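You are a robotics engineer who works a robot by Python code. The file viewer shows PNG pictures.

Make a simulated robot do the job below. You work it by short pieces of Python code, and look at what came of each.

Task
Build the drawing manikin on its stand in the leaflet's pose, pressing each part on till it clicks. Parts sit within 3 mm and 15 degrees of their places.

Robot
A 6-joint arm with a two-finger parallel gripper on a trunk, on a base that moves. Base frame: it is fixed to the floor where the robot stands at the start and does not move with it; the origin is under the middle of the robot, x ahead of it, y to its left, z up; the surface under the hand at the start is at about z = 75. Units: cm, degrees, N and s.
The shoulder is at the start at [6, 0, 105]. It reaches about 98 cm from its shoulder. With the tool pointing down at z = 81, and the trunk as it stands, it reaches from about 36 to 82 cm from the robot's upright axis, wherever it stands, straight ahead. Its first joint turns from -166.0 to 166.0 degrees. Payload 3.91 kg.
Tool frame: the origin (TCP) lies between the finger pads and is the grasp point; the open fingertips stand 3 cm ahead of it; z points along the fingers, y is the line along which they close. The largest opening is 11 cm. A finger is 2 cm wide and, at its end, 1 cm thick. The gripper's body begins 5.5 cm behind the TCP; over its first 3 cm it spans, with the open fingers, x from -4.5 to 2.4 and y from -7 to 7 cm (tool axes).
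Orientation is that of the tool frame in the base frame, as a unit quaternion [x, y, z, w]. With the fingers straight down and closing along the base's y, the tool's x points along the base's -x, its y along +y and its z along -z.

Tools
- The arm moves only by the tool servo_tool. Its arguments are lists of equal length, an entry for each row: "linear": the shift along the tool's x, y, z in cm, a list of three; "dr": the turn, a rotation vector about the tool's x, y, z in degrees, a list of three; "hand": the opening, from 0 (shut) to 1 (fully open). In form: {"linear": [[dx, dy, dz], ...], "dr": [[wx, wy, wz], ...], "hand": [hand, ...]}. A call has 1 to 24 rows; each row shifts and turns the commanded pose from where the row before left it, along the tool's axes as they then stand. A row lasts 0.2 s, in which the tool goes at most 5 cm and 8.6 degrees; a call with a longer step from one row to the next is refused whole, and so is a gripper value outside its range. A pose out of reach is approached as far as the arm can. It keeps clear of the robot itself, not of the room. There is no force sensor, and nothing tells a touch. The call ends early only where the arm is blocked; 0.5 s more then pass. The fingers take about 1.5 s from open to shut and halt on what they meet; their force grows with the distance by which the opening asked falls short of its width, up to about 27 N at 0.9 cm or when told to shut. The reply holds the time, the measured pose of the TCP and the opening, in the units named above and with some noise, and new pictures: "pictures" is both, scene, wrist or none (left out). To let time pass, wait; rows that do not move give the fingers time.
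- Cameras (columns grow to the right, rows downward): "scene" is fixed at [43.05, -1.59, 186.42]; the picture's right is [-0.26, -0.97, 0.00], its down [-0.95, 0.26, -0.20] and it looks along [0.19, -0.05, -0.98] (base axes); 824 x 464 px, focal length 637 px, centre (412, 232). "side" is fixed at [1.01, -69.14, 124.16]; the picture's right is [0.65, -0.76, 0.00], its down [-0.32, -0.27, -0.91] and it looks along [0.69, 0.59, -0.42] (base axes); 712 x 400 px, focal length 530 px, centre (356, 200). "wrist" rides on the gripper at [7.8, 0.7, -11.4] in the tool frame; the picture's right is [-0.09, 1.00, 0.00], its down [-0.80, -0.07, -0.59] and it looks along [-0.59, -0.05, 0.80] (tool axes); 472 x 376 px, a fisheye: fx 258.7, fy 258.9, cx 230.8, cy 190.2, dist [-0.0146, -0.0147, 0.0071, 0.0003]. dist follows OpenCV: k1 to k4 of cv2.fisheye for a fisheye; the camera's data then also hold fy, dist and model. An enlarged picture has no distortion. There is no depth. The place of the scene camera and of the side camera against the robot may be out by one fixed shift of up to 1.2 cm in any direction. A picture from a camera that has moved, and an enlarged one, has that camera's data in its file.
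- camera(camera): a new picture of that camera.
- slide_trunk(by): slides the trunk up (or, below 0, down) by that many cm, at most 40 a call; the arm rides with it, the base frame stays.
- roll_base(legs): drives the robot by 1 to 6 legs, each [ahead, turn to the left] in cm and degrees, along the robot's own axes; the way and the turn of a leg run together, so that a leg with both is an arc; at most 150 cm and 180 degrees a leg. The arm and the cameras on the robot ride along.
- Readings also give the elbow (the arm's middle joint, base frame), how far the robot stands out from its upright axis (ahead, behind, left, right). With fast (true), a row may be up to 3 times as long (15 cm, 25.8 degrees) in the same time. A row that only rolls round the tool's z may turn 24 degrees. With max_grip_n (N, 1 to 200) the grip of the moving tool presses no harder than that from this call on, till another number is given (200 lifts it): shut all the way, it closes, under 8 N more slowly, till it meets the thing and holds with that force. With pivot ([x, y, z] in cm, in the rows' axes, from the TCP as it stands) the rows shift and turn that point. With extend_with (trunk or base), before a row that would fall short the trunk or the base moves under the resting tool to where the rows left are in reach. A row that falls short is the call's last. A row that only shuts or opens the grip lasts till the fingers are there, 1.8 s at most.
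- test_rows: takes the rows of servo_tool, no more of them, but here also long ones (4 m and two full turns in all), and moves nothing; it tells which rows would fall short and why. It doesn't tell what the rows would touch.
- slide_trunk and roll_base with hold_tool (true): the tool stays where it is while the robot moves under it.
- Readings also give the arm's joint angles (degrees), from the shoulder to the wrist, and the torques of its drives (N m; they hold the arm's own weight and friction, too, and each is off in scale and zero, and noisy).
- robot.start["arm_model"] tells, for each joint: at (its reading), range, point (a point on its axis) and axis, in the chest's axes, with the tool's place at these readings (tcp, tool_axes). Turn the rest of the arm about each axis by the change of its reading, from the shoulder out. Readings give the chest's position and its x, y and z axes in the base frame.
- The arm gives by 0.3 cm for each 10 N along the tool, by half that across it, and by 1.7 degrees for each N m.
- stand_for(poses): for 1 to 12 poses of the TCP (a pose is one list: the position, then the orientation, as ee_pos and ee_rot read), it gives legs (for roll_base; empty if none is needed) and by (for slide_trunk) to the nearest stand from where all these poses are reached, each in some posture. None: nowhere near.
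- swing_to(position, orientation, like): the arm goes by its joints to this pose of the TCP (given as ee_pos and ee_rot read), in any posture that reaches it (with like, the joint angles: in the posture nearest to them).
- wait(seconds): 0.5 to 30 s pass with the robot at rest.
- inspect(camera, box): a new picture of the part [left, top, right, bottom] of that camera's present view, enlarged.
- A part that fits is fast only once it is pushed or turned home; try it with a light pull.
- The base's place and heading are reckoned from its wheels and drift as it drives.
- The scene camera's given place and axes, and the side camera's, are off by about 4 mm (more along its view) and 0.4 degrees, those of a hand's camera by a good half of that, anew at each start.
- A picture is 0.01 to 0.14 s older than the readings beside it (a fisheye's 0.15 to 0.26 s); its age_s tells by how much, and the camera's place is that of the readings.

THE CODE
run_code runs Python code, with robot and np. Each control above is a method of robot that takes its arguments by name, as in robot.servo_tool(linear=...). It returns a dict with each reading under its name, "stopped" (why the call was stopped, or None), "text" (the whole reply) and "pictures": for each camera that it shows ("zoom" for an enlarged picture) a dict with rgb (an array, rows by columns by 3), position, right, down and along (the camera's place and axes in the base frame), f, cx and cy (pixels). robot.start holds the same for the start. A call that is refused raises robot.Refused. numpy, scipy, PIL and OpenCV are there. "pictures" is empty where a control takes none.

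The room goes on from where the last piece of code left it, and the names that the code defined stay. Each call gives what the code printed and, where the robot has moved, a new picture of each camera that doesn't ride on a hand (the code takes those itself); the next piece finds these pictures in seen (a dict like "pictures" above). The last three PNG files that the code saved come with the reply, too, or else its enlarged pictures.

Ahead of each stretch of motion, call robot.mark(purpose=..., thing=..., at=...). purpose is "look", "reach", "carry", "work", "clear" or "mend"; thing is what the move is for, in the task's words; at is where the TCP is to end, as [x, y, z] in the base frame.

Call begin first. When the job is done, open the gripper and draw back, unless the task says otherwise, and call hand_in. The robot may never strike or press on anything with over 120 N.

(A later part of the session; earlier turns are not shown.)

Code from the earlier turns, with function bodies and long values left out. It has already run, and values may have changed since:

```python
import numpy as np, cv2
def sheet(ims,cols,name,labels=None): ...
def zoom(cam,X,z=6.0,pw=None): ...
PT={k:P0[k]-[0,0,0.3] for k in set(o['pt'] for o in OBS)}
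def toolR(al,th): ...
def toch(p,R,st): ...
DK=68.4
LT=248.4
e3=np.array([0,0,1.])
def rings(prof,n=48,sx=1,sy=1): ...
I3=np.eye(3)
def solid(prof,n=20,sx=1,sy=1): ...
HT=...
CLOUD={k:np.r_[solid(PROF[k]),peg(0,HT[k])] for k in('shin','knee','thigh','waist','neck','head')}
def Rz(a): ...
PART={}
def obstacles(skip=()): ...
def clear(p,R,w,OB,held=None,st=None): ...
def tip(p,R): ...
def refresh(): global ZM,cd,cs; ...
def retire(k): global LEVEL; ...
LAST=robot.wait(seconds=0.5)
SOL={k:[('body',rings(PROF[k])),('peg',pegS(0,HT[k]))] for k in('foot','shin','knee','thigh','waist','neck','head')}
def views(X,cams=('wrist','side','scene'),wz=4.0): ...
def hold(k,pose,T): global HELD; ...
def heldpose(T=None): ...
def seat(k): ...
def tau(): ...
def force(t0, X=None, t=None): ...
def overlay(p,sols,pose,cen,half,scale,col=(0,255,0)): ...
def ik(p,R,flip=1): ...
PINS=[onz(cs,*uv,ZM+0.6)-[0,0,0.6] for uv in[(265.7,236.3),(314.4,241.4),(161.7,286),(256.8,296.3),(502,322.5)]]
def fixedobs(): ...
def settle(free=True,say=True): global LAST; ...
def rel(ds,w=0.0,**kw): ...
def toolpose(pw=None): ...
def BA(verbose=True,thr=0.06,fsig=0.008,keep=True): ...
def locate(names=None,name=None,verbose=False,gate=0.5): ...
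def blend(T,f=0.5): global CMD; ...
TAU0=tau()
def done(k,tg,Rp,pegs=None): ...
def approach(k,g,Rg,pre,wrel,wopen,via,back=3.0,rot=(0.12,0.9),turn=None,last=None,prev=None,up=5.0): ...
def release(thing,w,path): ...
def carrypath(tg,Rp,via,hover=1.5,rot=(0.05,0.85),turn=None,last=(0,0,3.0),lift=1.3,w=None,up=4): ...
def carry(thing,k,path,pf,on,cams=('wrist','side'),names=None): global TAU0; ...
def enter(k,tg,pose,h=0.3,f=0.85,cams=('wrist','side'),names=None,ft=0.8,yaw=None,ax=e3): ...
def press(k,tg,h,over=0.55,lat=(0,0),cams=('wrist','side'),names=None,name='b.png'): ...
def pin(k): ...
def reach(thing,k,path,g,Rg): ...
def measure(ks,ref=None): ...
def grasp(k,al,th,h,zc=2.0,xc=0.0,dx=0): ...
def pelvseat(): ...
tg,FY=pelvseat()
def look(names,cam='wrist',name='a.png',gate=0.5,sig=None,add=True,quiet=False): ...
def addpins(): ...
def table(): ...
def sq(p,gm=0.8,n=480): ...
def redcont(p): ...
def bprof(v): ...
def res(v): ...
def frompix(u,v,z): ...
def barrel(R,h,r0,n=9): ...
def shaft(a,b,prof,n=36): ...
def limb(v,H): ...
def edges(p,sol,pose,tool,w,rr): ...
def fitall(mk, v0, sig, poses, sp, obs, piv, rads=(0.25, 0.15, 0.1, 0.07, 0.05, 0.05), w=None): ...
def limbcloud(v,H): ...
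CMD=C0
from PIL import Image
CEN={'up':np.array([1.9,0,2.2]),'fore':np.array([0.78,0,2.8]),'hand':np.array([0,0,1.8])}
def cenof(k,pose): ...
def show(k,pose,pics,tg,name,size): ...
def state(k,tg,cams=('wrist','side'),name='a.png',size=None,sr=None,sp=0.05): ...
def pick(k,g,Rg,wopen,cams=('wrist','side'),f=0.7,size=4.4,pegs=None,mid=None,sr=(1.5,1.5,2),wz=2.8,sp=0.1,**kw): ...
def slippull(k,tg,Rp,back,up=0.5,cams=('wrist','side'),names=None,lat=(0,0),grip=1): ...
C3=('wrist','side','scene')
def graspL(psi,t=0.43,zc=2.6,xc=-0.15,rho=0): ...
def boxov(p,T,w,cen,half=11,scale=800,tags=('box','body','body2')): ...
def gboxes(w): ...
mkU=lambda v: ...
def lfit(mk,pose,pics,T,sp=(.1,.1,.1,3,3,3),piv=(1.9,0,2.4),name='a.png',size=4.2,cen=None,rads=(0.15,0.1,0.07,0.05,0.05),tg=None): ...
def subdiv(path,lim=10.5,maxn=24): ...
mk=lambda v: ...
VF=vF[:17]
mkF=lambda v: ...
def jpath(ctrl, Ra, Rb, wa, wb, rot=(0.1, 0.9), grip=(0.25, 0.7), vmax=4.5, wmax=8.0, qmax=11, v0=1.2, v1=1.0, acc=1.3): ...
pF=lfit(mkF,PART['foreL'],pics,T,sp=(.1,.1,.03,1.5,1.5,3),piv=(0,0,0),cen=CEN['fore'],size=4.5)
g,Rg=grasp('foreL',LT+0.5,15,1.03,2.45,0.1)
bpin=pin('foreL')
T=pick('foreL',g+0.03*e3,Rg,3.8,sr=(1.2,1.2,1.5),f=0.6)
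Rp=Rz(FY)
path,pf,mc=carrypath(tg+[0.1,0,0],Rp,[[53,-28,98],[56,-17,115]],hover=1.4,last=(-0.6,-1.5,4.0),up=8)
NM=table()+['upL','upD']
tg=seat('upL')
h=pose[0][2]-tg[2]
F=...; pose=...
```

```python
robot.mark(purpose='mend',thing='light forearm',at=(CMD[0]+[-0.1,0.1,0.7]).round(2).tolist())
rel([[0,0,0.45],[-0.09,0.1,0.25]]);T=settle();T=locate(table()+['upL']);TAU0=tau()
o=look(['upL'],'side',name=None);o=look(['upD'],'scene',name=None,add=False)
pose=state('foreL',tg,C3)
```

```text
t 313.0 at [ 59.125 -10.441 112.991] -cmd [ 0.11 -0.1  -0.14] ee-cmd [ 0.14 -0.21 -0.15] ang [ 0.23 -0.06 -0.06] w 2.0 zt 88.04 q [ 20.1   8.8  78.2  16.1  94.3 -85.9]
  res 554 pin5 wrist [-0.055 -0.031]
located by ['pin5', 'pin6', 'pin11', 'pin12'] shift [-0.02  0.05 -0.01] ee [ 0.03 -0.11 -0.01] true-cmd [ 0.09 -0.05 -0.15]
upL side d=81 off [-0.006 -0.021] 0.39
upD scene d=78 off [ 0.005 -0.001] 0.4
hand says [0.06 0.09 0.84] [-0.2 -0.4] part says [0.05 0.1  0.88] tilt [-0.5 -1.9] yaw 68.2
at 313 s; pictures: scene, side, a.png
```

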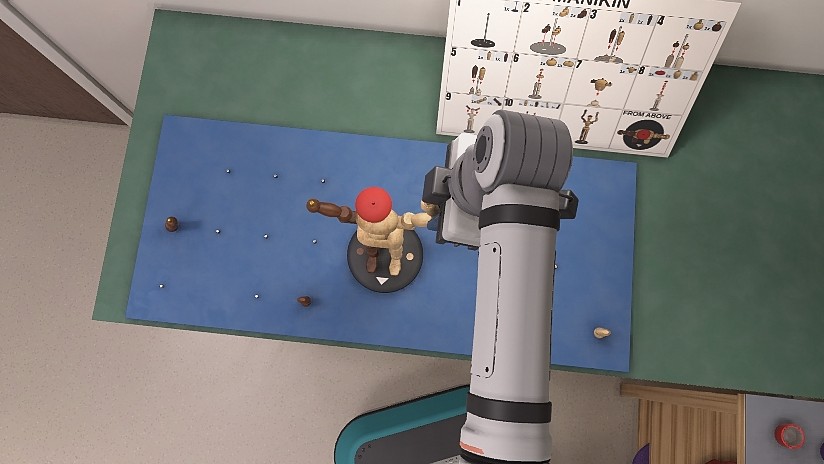

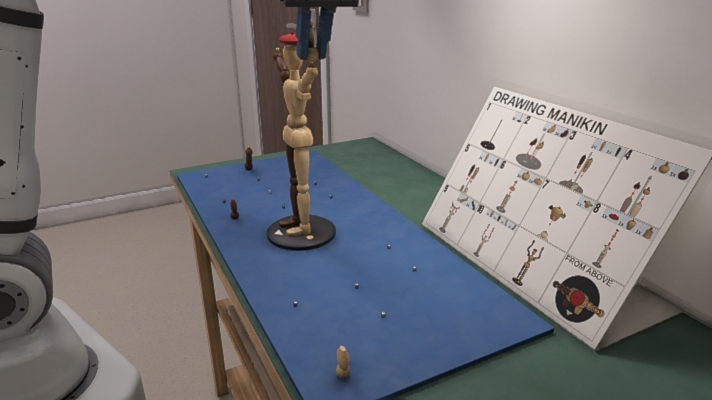

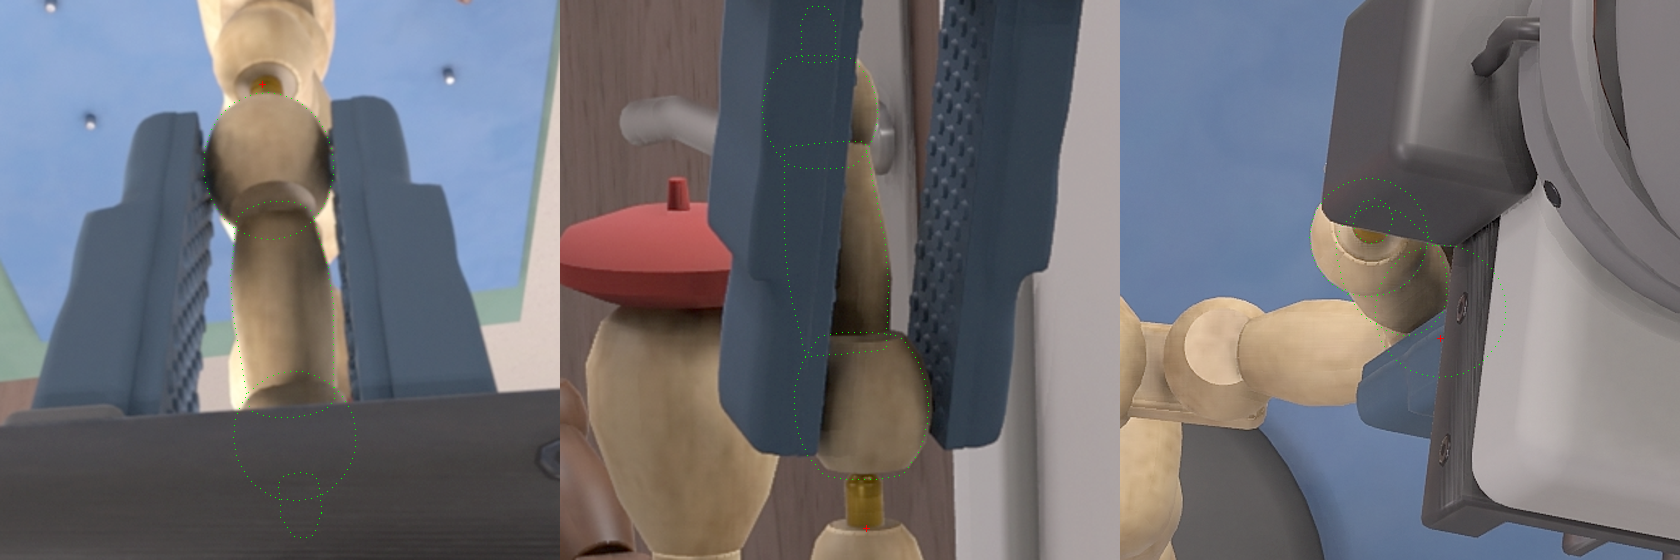

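```python
def hidden(o,X,tool,w):
    if tool is None: return np.zeros(len(X),bool)
    Tp,TR=tool;oo=TR.T@(o-Tp);D=(X-Tp)@TR-oo;hid=np.zeros(len(X),bool);far=np.linalg.norm(oo)>25;B=gboxes(w)
    for n,c,R,h in (B+[('w',np.array([0,0,-17.]),I3,np.array([4.2,4.2,7]))] if far else B[:5]):
        h=h+(0.04 if n in('tip','finger','body') else 0.25)
        if n=='body': c=np.array([0,0,-7.]);h=np.array([2.5,5.4,1.55])
        o2=(oo-c)@R;D2=D@R
        with np.errstate(all='ignore'): t1=(-h-o2)/D2;t2=(h-o2)/D2
        a=np.minimum(t1,t2).max(1);b=np.maximum(t1,t2).min(1);hid|=(a<b)&(a<1.02)&(b>0)
    return hid
def inframe(sol,pose,ref): return [('~'+n,((X@pose[1].T+pose[0])-ref[0])@ref[1]) for n,X in sol if n[0] not in '_^']
import io,contextlib
def quiet(f,*a,**k):
    with contextlib.redirect_stdout(io.StringIO()): return f(*a,**k)
def relfit(k,on,mkk,mko,tg,cams=C3,name='a.png',sr=(1.0,1.0,1.0),guess=None):
    # the held part against the part that it goes on: each camera is first put right on that part's top ball
    T=toolpose();hp=guess or heldpose(T);w=LAST['gripper_width'];so=[s for s in mko(0) if s[0] in('tball','peg','^top','shaft')];so=[(('~shaft' if n=='shaft' else n),X) for n,X in so]
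    top=so[0][1].mean(0);pk=dict(so)['peg'];base=np.array([pk[:,0].mean(),0,pk[:,2].min()]);ref=(tg-PART[on][1]@base,PART[on][1]);pics=[];ims=[];sh={}
    for cam in cams:
        p=zoom(cam,tg+(1.6 if cam=='wrist' else 2.5)*e3,3.0 if cam=='wrist' else 6)
        if cam!='scene':
            sol=so+inframe(mkk(0),hp,ref);v_,ps=quiet(fitall,lambda v:sol,[0.],[1.],[ref],[(.12,.12,.12,.01,.01,.01)],[(p,0,T,w)],top,rads=(0.2,0.12,0.07,0.05));d=ps[0][0]-ref[0];sh[cam]=d.round(2)
            p=dict(p);p['position']=p['position']-d
            if cam=='wrist': T=(T[0]-d,T[1]);hp=guess or heldpose(T)
        pics.append(p)
    sol=mkk(0)+inframe([s for s in so if s[0]!='peg'],ref,hp)
    v_,ps=quiet(fitall,lambda v:sol,[0.],[1.],[hp],[(.12,.12,.12)+tuple(sr)],[(p,0,T,w) for p in pics],[0,0,1.0],rads=(0.2,0.12,0.07,0.05,0.05));pose=ps[0]
    for p in pics: ims.append(overlay(p,[s for s in mkk(0) if s[0][0] not in '_^']+inframe(so[:1]+[('peg',pk)],ref,pose),pose,tg+2.2*e3,4.0,600))
    sheet(ims,len(ims),name)
    print('shifts',sh,'hand says',(hp[0]-tg).round(2),'REL',(pose[0]-tg).round(2),'tilt',np.degrees(pose[1][:2,2]).round(1),'yaw %.1f'%np.degrees(np.arctan2(pose[1][1,0],pose[1][0,0])));return pose,T
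pose,T=relfit('foreL','upL',mkF,mkU,tg,sr=(1.5,1.5,1.5))
```

```text
shifts {'wrist': array([-0.05,  0.02,  0.03]), 'side': array([-0.01,  0.02,  0.07])} hand says [0.11 0.06 0.81] REL [0.08 0.03 0.88] tilt [-0.  -0.9] yaw 68.0
at 313 s; pictures: a.png
```

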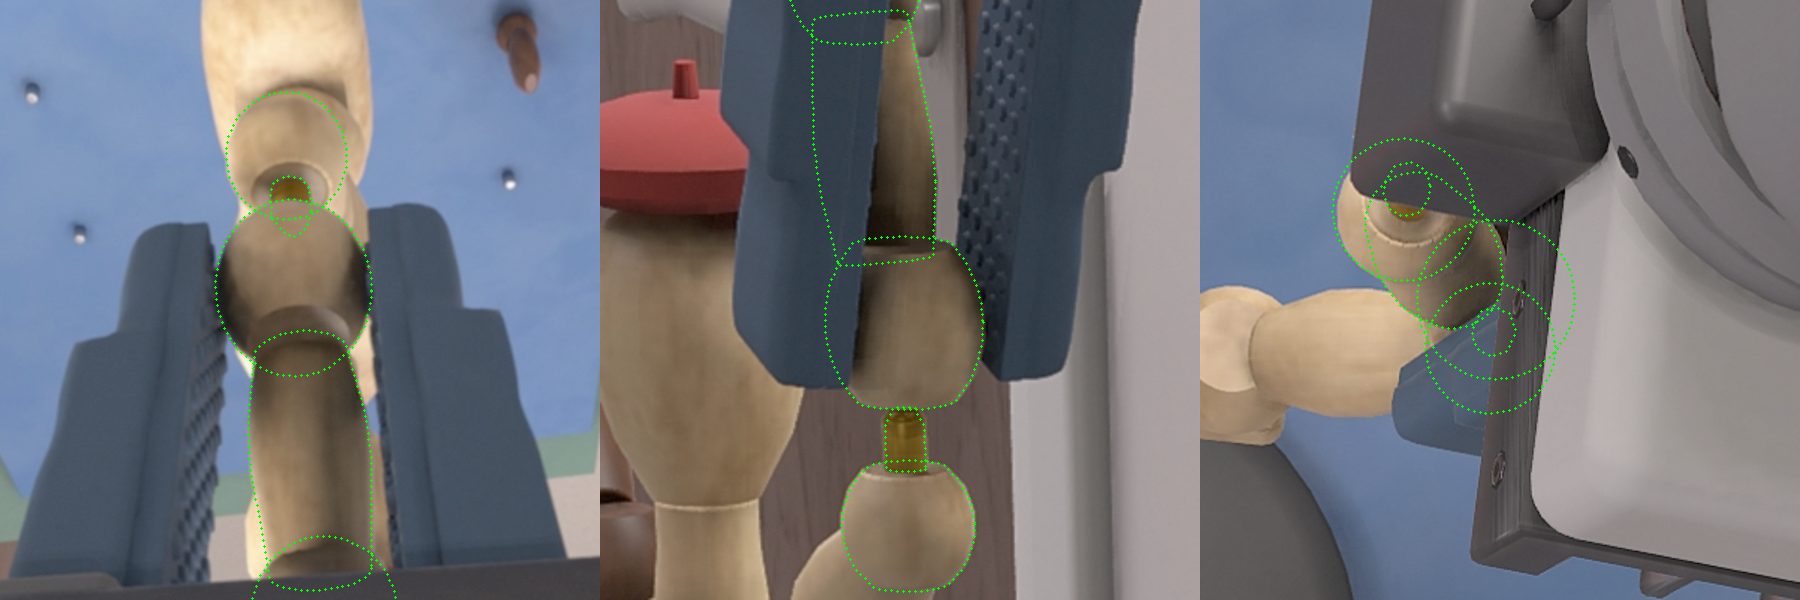

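```python
hold('foreL',pose,T)
robot.mark(purpose='carry',thing='light forearm',at=pf.round(2).tolist())
rel([[-0.06,-0.01,-0.1],[0,0,-0.28],[0,0,-0.28]]);T=settle(False);T=locate(table());F=force(TAU0);print('F',F.round(1))
pose,T=relfit('foreL','upL',mkF,mkU,tg)
```

```text
in hand [0.457 0.003 3.414]
t 314.4 at [ 59.06  -10.521 112.564] -cmd [ 0.11 -0.18  0.1 ] ee-cmd [ 0.2  -0.15 -0.06] ang [ 0.26 -0.03  0.01] w 2.0 zt 88.04 q [ 20.2   8.7  79.2  16.1  93.5 -86.3]
located by ['pin5', 'pin6', 'pin11', 'pin12'] shift [ 0.03  0.04 -0.12] ee [ 0.09  0.02 -0.15] true-cmd [ 0.14 -0.14 -0.02]
F [-0.2  0.2  0.9]
shifts {'wrist': array([0.02, 0.02, 0.04]), 'side': array([ 0.02, -0.02,  0.02])} hand says [-0.01 -0.06  0.34] REL [-0.02 -0.07  0.35] tilt [ 0.1 -0.9] yaw 68.0
at 314 s; pictures: scene, side, a.png
```

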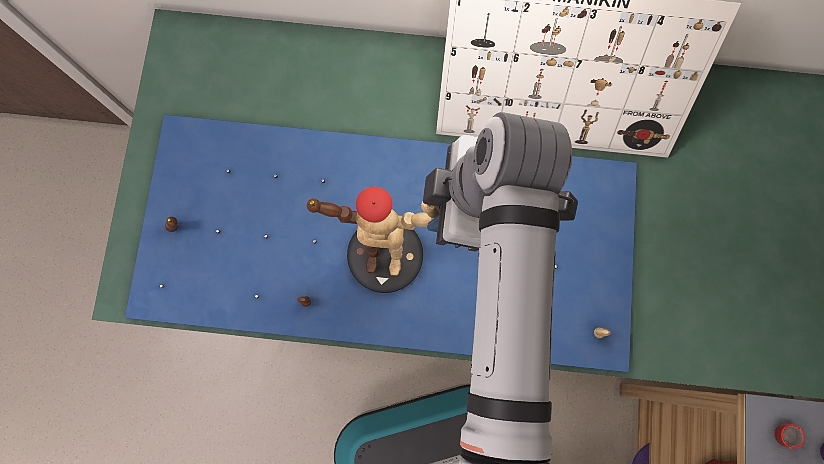

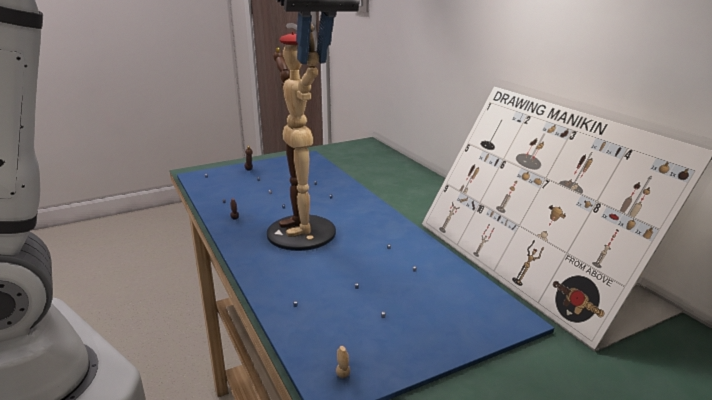

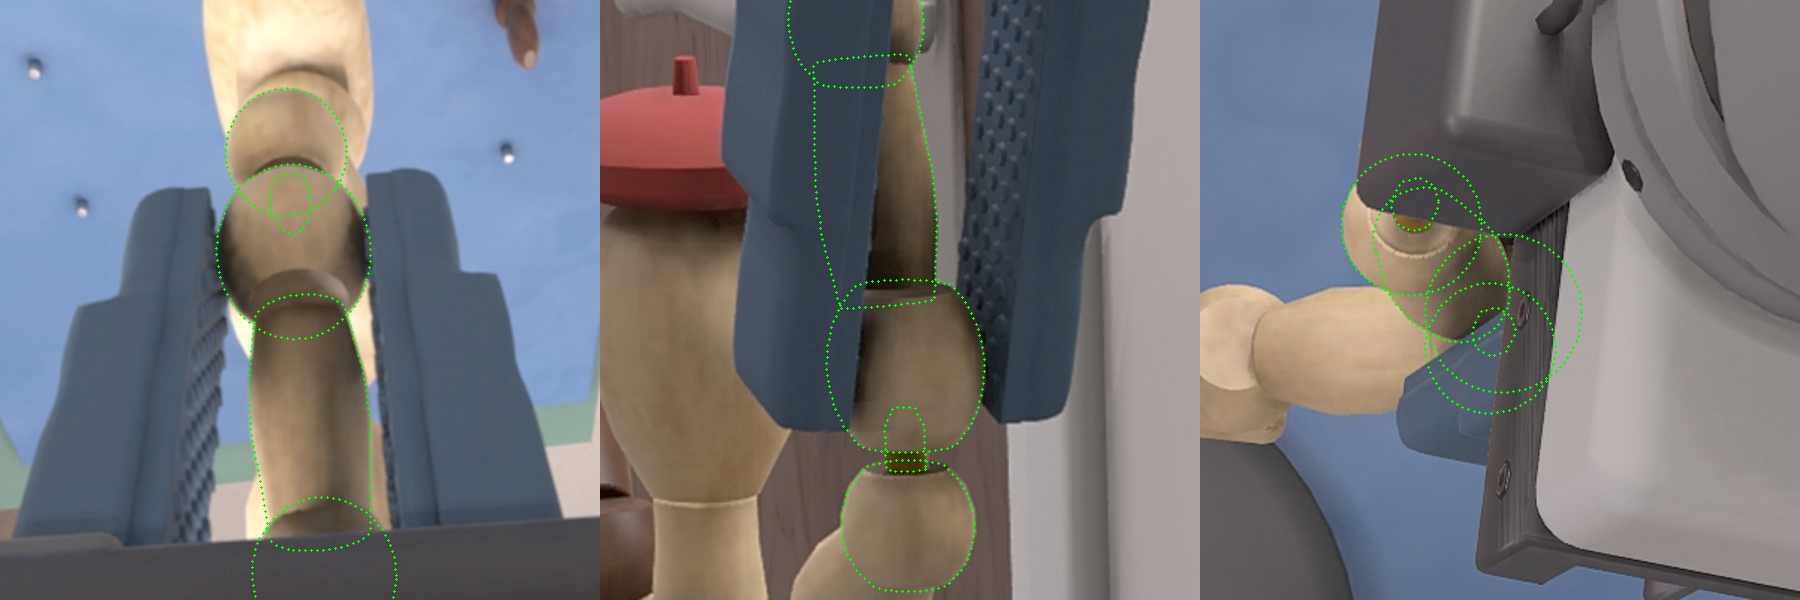

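```python
def pressrel(k,on,mkk,mko,tg,h,over,lat=(0,0),cams=C3):
    d=h+over;n=max(2,int(np.ceil(d/0.3)));rel([[lat[0]/n,lat[1]/n,-d/n]]*n);T=settle(False);T=locate(table());F=force(TAU0);print('pressed F',F.round(1))
    pose,T=relfit(k,on,mkk,mko,tg,cams,name='b.png');return pose,F
robot.mark(purpose='work',thing='light forearm',at=pf.round(2).tolist())
pose,F=pressrel('foreL','upL',mkF,mkU,tg,0.35,0.36)
```

```text
t 315.9 at [ 58.907 -10.508 112.031] -cmd [-0.04 -0.16  0.27] ee-cmd [ 0.07 -0.21  0.2 ] ang [ 0.29 -0.18 -0.02] w 2.01 zt 88.04 q [ 20.2   8.5  80.2  16.1  92.7 -86.4]
located by ['pin5', 'pin6', 'pin11'] shift [ 0.05 -0.   -0.07] ee [ 0.11 -0.05 -0.07] true-cmd [ 0.01 -0.16  0.21]
pressed F [-1.4 -2.2  7.1]
shifts {'wrist': array([-0.08, -0.06, -0.07]), 'side': array([ 0.01, -0.02, -0.02])} hand says [-0.03 -0.01 -0.03] REL [-0.03  0.   -0.03] tilt [ 0.1 -1. ] yaw 67.9
at 316 s; pictures: scene, side, b.png
```

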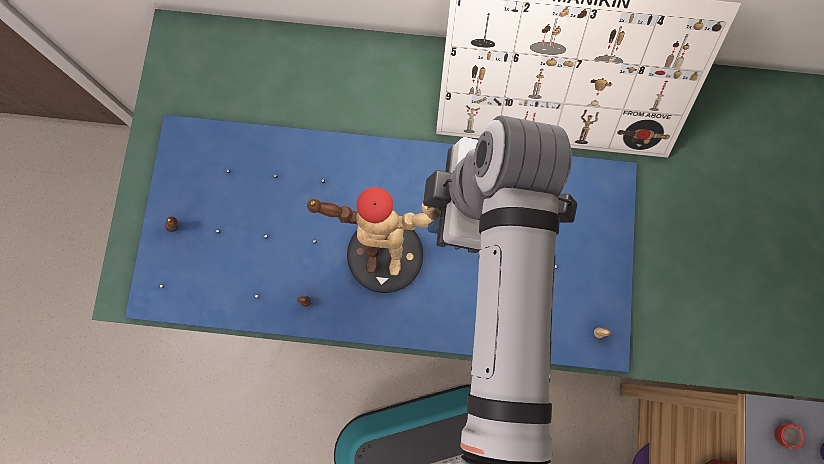

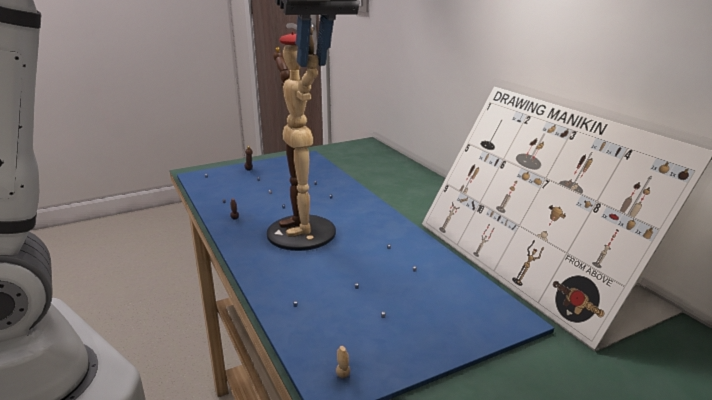

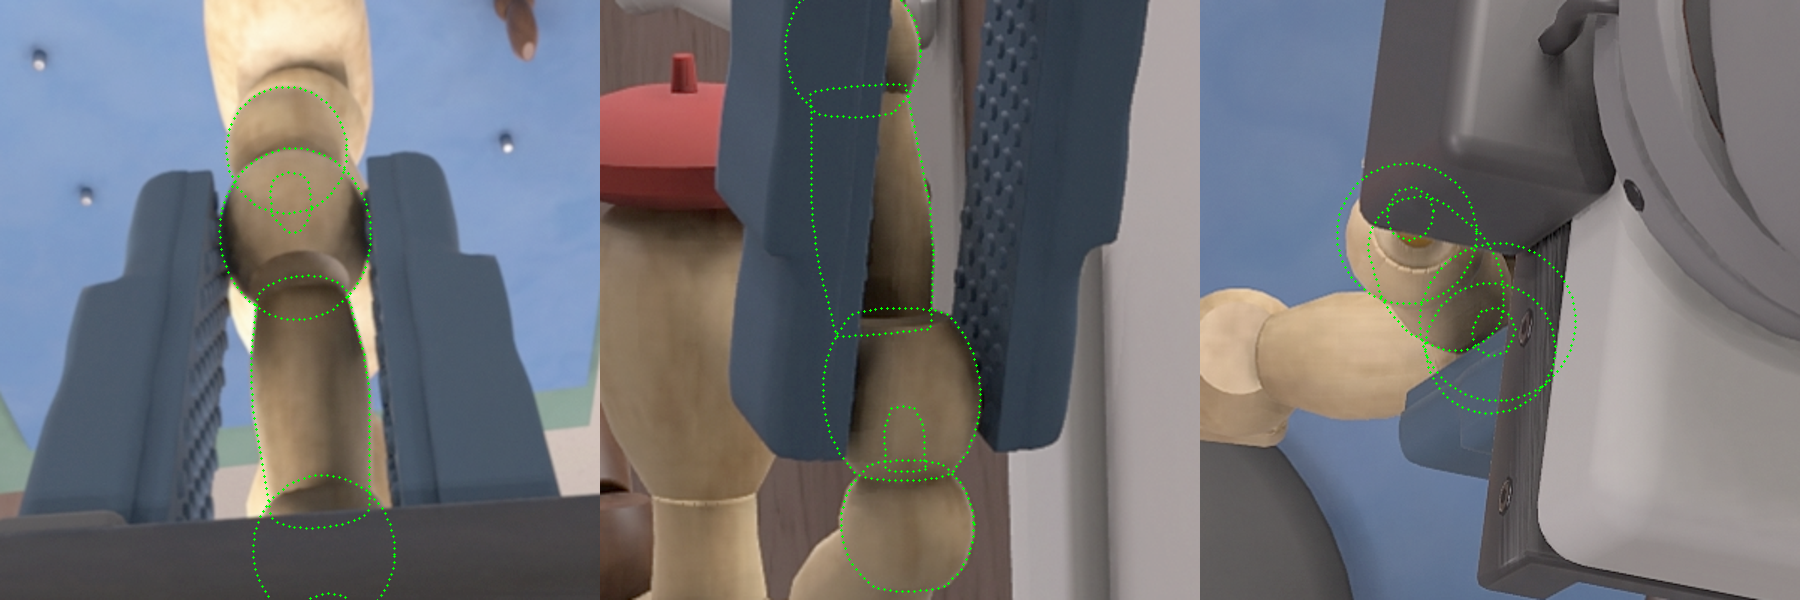

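```python
def pullrel(k,on,mkk,mko,tg,Rp,back,up,lat=(0,0),cams=C3):
    rel([[lat[0],lat[1],back*0.6],[0,0,back*0.4]]);rel([[0,0,0],[0,0,0],[0,0,up/2],[0,0,up/2]],max_grip_n=1)
    T=settle(False);T=locate(table());print('pull F',force(TAU0).round(1),'fingers say',(heldpose(T)[0]-tg).round(2))
    return relfit(k,on,mkk,mko,tg,cams,guess=(tg+0.06*e3,Rp))[0]
pose=pullrel('foreL','upL',mkF,mkU,tg,pose[1],0.36,0.42)
```

```text
t 318.1 at [ 58.999 -10.353 112.56 ] -cmd [ 0.05 -0.01  0.02] ee-cmd [ 0.14 -0.03 -0.19] ang [0.17 0.08 0.03] w 2.08 zt 88.04 q [ 20.    8.6  79.3  16.   93.4 -86. ]
located by ['pin3', 'pin5', 'pin6', 'pin11', 'pin12'] shift [ 0.13 -0.02 -0.11] ee [ 0.09 -0.03 -0.21] true-cmd [ 0.17 -0.03 -0.09]
pull F [-0.3 -0.6 -1.5] fingers say [0.04 0.06 0.39]
shifts {'wrist': array([0.05, 0.09, 0.06]), 'side': array([0.01, 0.02, 0.11])} hand says [0.   0.   0.06] REL [ 0.02  0.06 -0.02] tilt [ 0.4 -0.4] yaw 67.8
at 318 s; pictures: scene, side, a.png
```

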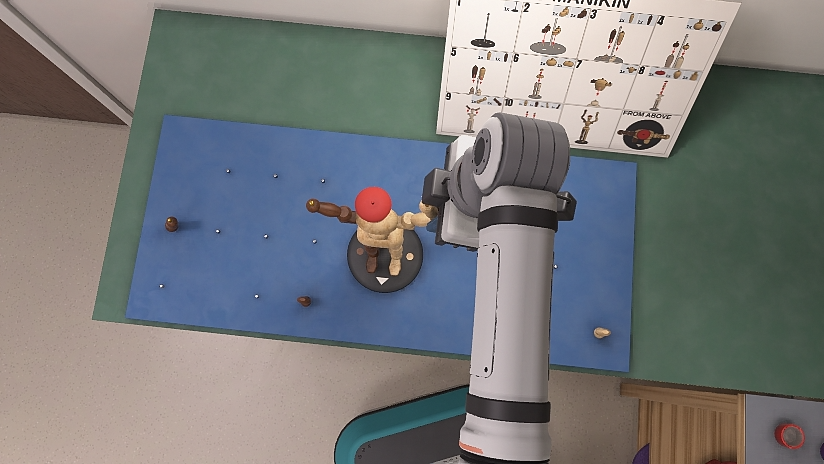

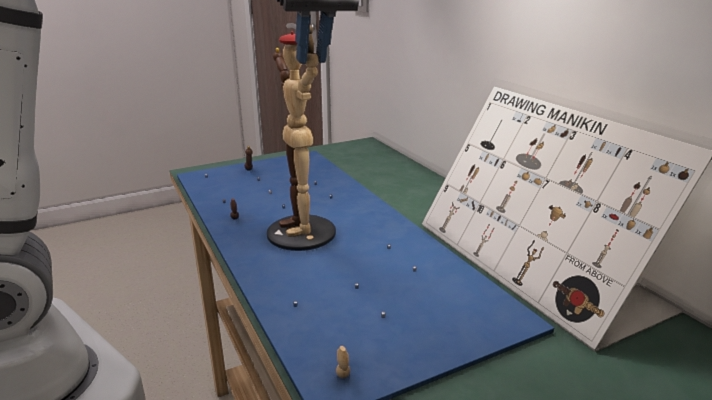

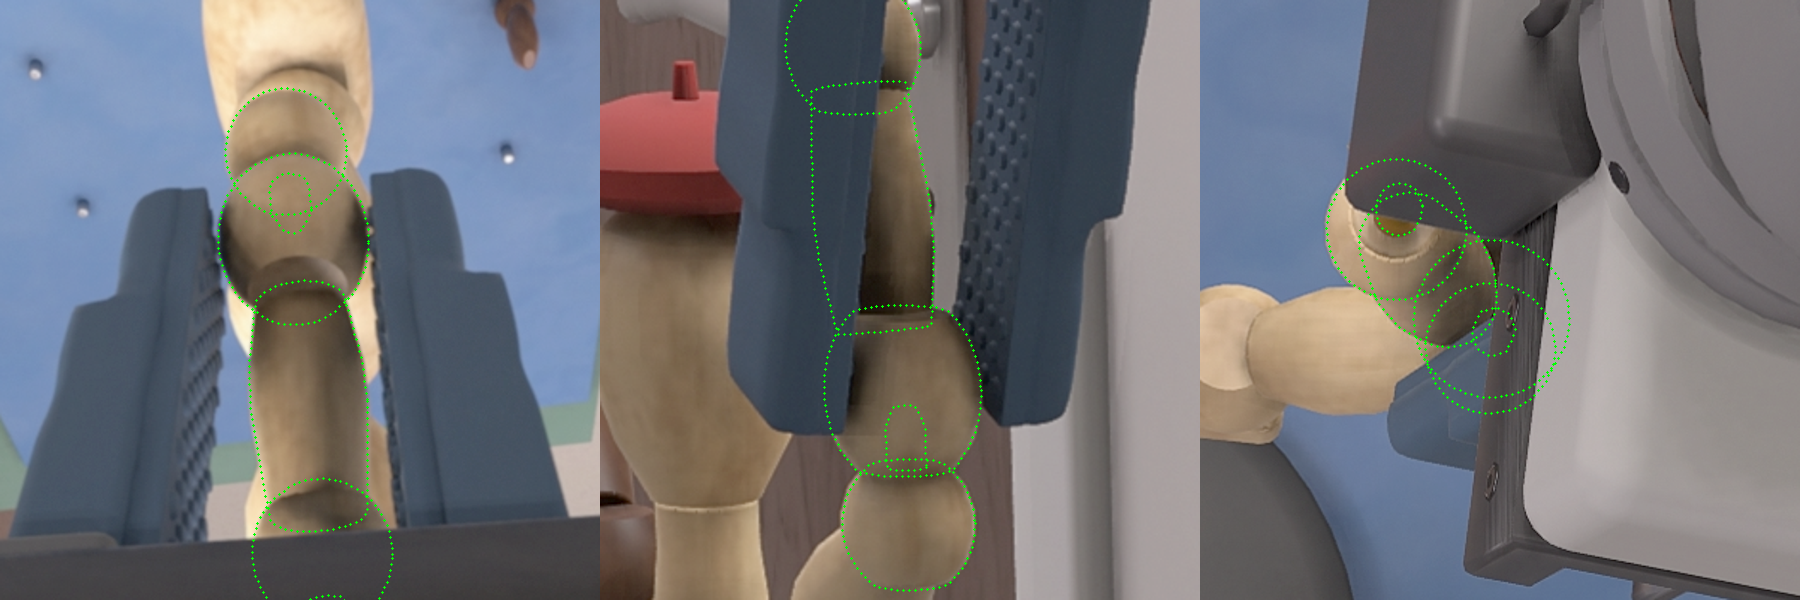

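```python
done('foreL',tg+[0.02,0.03,0.05],Rz(FY),pegs={'foreL':(VF[0],HT['fore'])})
retire('upL');del PT['upL']
a=robot.inspect(camera='side',box=[425,185,545,275])['pictures']['zoom']['rgb'];Image.fromarray(cv2.resize(a,None,fx=1.8,fy=1.8,interpolation=cv2.INTER_CUBIC)).save('a.png')
a=robot.inspect(camera='side',box=[500,225,620,335])['pictures']['zoom']['rgb'];Image.fromarray(cv2.resize(a,None,fx=1.8,fy=1.8,interpolation=cv2.INTER_CUBIC)).save('b.png')
HL=[zoom(c,cenof('handL',PART['handL']),6) for c in('scene','side')];HD=[zoom(c,cenof('handD',PART['handD']),6) for c in('scene','side')]
sheet([overlay(p,SOL['hand'],PART[k],cenof(k,PART[k])+0.4*e3,3.0,480) for k,P in(('handL',HL),('handD',HD)) for p in P],4,'c.png')
```

```text
at 318 s; pictures: a.png, b.png, c.png
```

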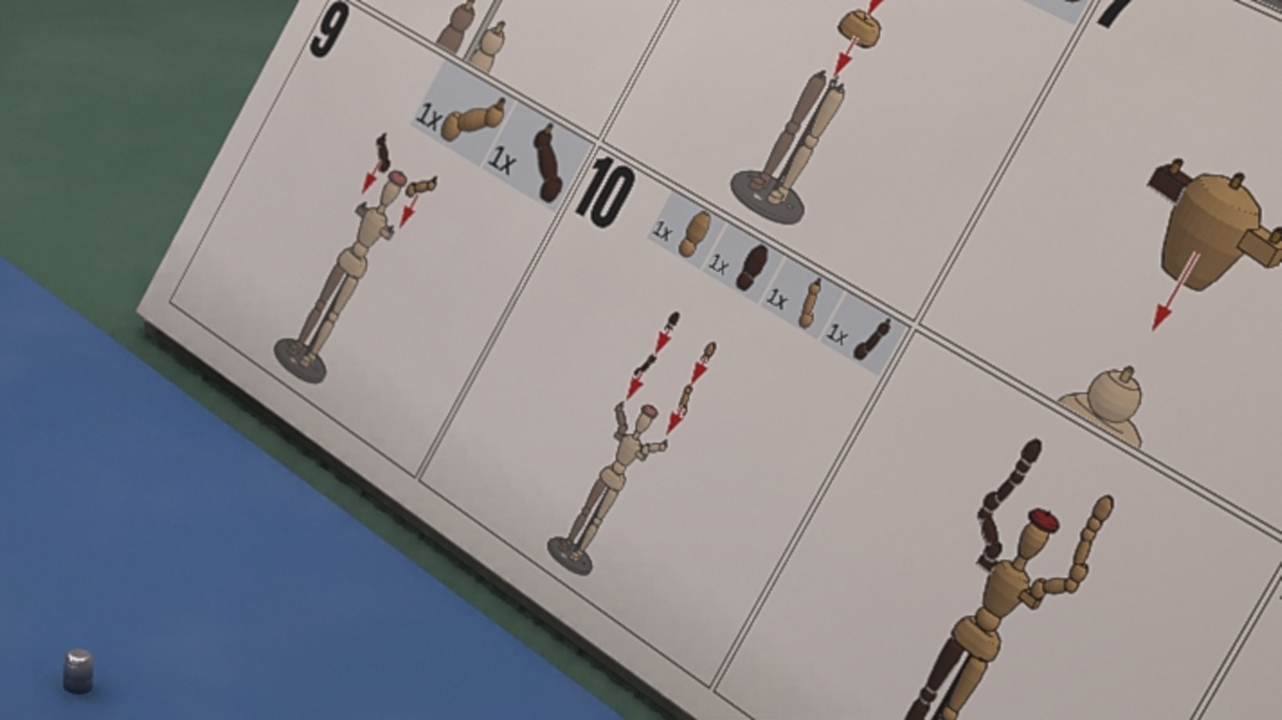

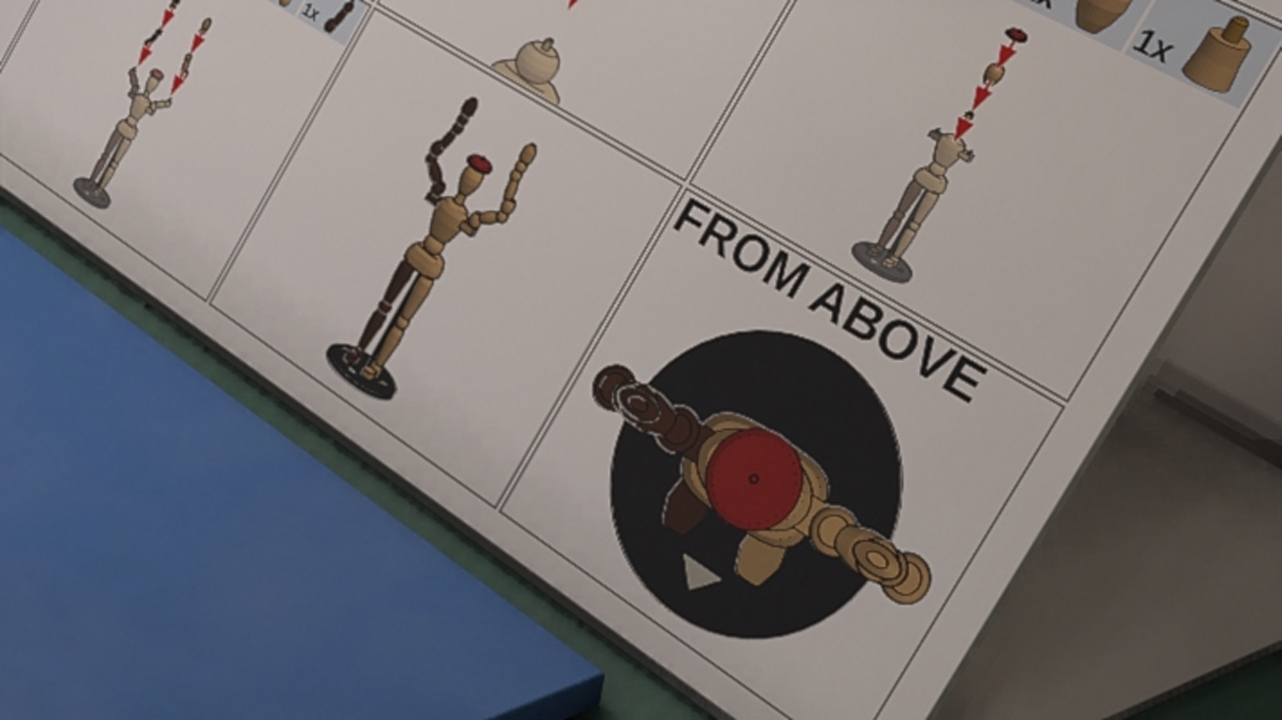

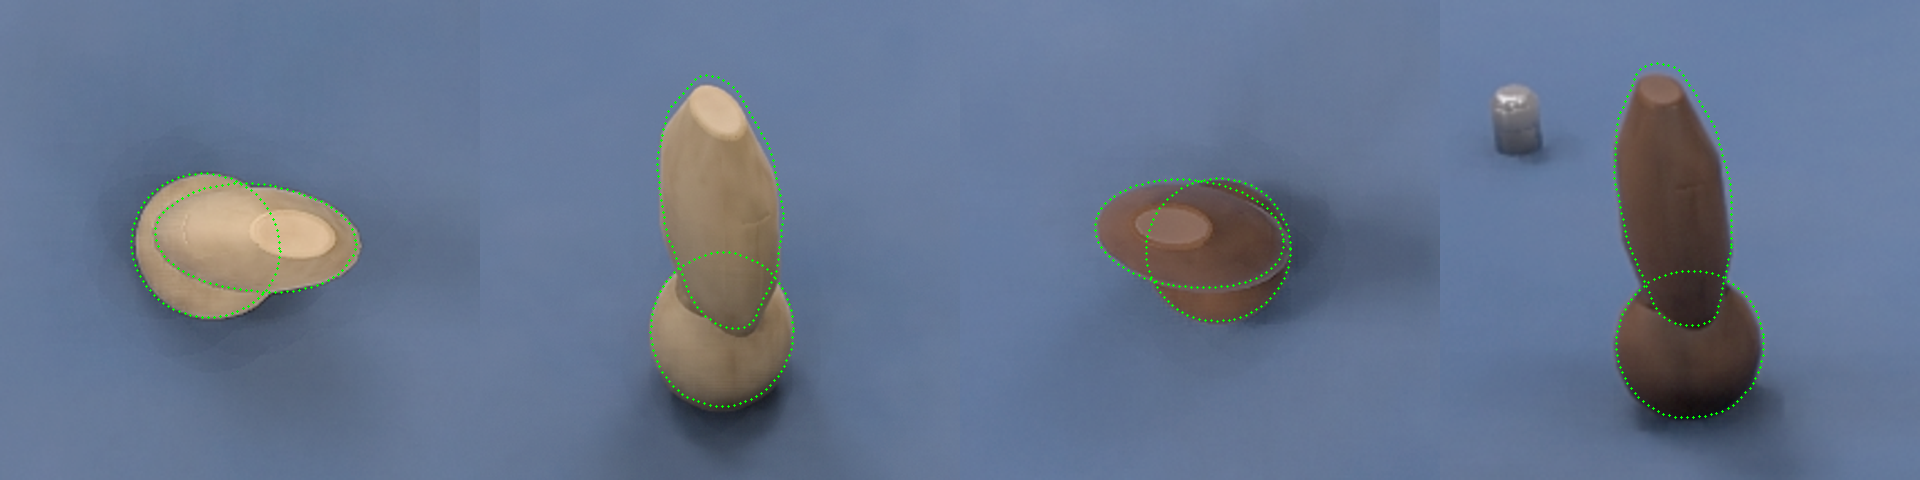

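```python
def handm(v):
    R1,h1,r1,z0,a0,z1,a1,z2,a2,z3,a3,k=v
    return [('ball',rings(barrel(R1,h1,r1),48)),('palm',rings([(z0,a0),(z1,a1),(z2,a2),(z3,a3)],48,1,k)),('^top',rings([(z3,a3)],48,1,k))]
VH=np.array([0.9,1.55,0.53,1.45,0.75,2.3,1.17,3.3,1.1,4.25,0.52,0.56])
obsH=[(p,0,None,0) for p in HL]+[(p,1,None,0) for p in HD]
VH,psH=fitall(handm,VH,[.02,.03,.02,.1,.1,.2,.1,.2,.1,.2,.1,.05],[PART['handL'],PART['handD']],[[.15,.15,.02,1,1,4]]*2,obsH,[0,0,0],rads=(0.25,0.2,0.15,0.1,0.07,0.05,0.05,0.05))
sheet([overlay(p,handm(VH),psH[i],psH[i][0]+2.2*e3,3.0,480) for p,i,_,_ in obsH],4,'c.png')
wl=PT['foreL']-0.34*e3;wd=PT['upD']+Rz(FY+180)@[VF[0],0,HT['fore']]-0.34*e3;print(wl,wd)
for nm,wp,als in(('L',wl,[(LT,15),(LT,8)]),('D',wd,[(DK,15),(DK,8),(DK,0),(DK,-8)])):
    for al,th in als:
        R=toolR(al,th);print(nm,al,th,[[(lambda q:None if q is None else int(round(q[4])))(ik(*toch(wp+(hh+dz)*e3-2.3*R[:,2],R,(8,0,0,zt)))) for dz in(0,1.4,3.5)] for hh in(0.8,2.7) for zt in(88,95)])
```

```text
med 0.007 v [0.9  1.55 0.53 1.44 0.77 2.22 1.14 3.36 1.11 4.29 0.49 0.55]
 pose 0 [ 39.35 -33.96  75.93] z [0.    0.001 1.   ] yaw 69.3 sd [0.02 0.02 0.02] [0.4 0.4 1.6]
 pose 1 [57.68 12.46 75.92] z [-0.003 -0.002  1.   ] yaw 67.0 sd [0.02 0.03 0.02] [0.5 0.4 1.9]
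[ 59.698  -8.577 114.73 ] [ 64.4     3.21  114.748]
L 248.4 15 [[99, 102, 106], [88, 90, 94], [103, 105, 109], [91, 93, 97]]
L 248.4 8 [[101, 103, 107], [89, 91, 95], [104, 107, 111], [92, 95, 98]]
D 68.4 15 [[114, 117, 122], [101, 103, 107], [118, 121, 128], [104, 107, 110]]
D 68.4 8 [[110, 113, 118], [97, 99, 103], [114, 117, 123], [100, 103, 107]]
D 68.4 0 [[105, 108, 113], [93, 95, 99], [109, 112, 118], [96, 98, 102]]
D 68.4 -8 [[101, 103, 108], [89, 91, 95], [104, 107, 112], [92, 94, 98]]
at 318 s; pictures: c.png
```

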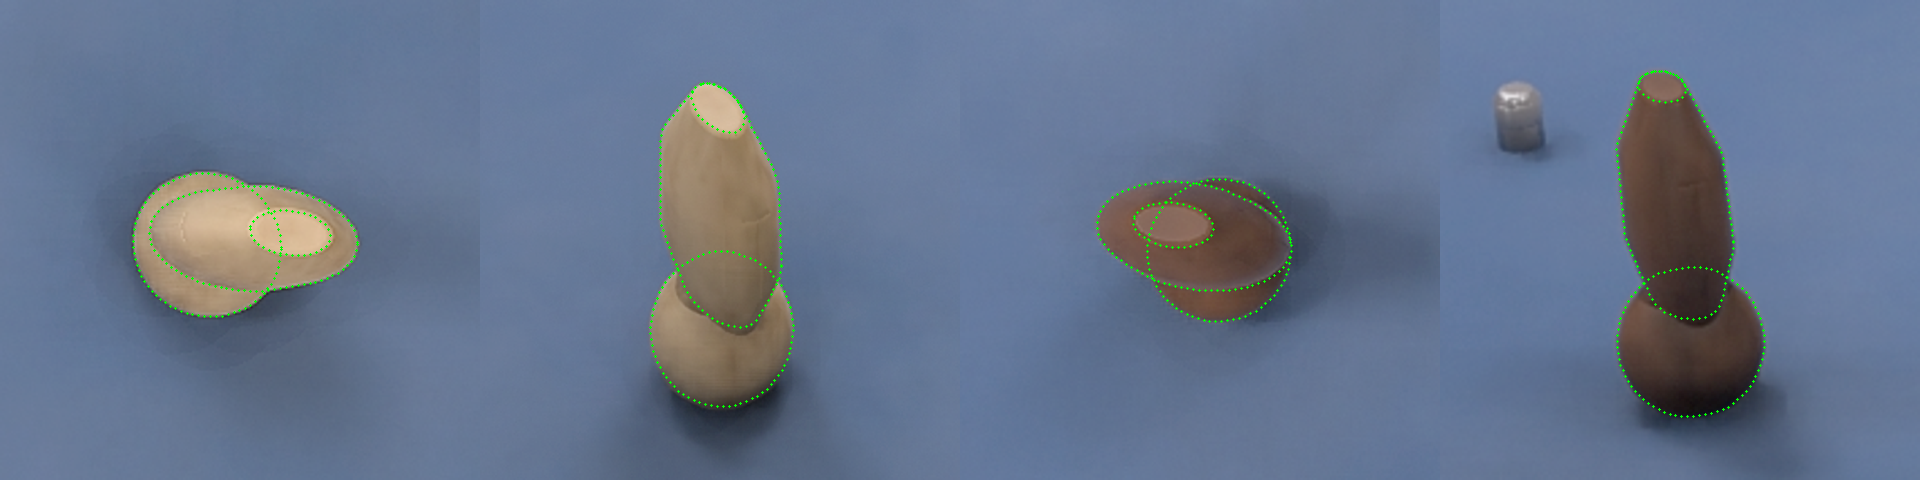

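```python
SOL['hand']=[s for s in handm(VH) if s[0][0]!='^'];HT['hand']=VH[9]
CLOUD['hand']=np.r_[rings(barrel(*VH[:3],7),20),solid([(VH[3],VH[4]),(VH[5],VH[6]),(VH[7],VH[8]),(VH[9],VH[10])],20,1,VH[11])];CEN['hand']=np.array([0,0,2.0])
PART['handL'],PART['handD']=psH;mkH=lambda v:handm(VH)
g,Rg=grasp('handL',LT+0.5,15,2.8,2.1,0.0);pre=g-3.6*Rg[:,2]+0.3*e3
t0=tip(*CMD);print(t0,g,pre)
path=approach('handL',g,Rg,pre,3.4,3.0,[t0+[-3.5,-8,2.5],[44,-30,100]],back=3.0,prev='foreL',last=np.array([0,-1.0,7]))
print(np.array([tip(a,b) for a,b,c in path]).round(1))
OB=obstacles([n for n in list(PART)+list(fixedobs()) if n!='foreL']);print([round(min(v[0] for v in clear(a,b,c,OB)[0].values()),2) for a,b,c in path[:6]])
```

```text
[ 59.173  -9.552 109.654] [ 39.436 -33.745  77.859] [ 39.1   -34.615  81.637]
clear: {'tip': (1.18, 'upL', 0), 'finger': (2.75, 'upL', 0)} rows 13
  q min [  20    6   76   12   60 -137] max [ 60  17 113  16  98 -86] end [  60   17  113   13   60 -137] max step [5 3 4 1 5 6]
  from foreL {'tip': 0.52, 'finger': 0.93}
clear: {'tip': (0.88, 'handL', 3), 'finger': (1.17, 'handL', 3)} rows 3
  q min [  59   17  113   13   55 -138] max [  60   20  116   14   60 -137] end [  59   20  116   14   55 -138] max step [0 1 1 0 2 0]
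[[ 59.2  -9.6 109.7]
 [ 58.8 -10.5 111.2]
 [ 57.4 -13.2 111.8]
 [ 55.3 -16.8 110.7]
 [ 52.8 -20.1 108.8]
 [ 50.4 -23.  106.4]
 [ 48.1 -25.7 103.7]
 [ 45.8 -28.2 100.7]
 [ 43.7 -30.5  97.5]
 [ 41.8 -32.5  93.9]
 [ 40.3 -34.   90. ]
 [ 39.4 -34.8  86. ]
 [ 39.1 -34.8  83.2]
 [ 39.1 -34.6  81.6]]
[0.52, 0.96, 2.74, 6.02, 9.85, 13.66]
at 318 s; pictures: none, as the robot has not moved
```

```python
release('light forearm',3.4,path)
T=reach('light hand','handL',path,g,Rg)
print(addpins())
measure(['foreL','upD'])
pics=views(cenof('handL',PART['handL']),('wrist','side'),3.3)
pH=lfit(mkH,PART['handL'],pics,T,sp=(.15,.15,.03,0.7,0.7,3),piv=(0,0,0),cen=CEN['hand'],size=3.6)
sheet([sq(zoom('scene',PART['chest'][0]+9*e3,3.2),0.8,600),sq(zoom('side',PART['chest'][0]+8*e3,3.5),0.8,600)],2,'b.png')
```

```text
t 322.4 at [ 39.004 -35.264  84.898] -cmd [0.18 0.08 0.36] ee-cmd [0.36 0.06 0.38] ang [-0.01  0.11  0.13] w 3.07 zt 88.04 q [  60.    17.3  112.    13.1   60.9 -136.3]
located by [] shift [ 0.09 -0.01  0.01] ee [ 0.18 -0.02  0.01] true-cmd [0.27 0.07 0.37]
['pin7', 'pin9', 'pin10', 'pin13', 'pin15', 'pin17']
foreL views 2 from stand [-6.44 -0.13 37.39]
upD views 9 from stand [ 7.76 -0.15 31.41]
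med 0.013 v [0.]
 pose 0 [ 39.37 -33.91  75.94] z [0.004 0.006 1.   ] yaw 69.3 sd [0.02 0.02 0.02] [0.4 0.3 1.5]
at 322 s; pictures: scene, side, a.png, b.png
```

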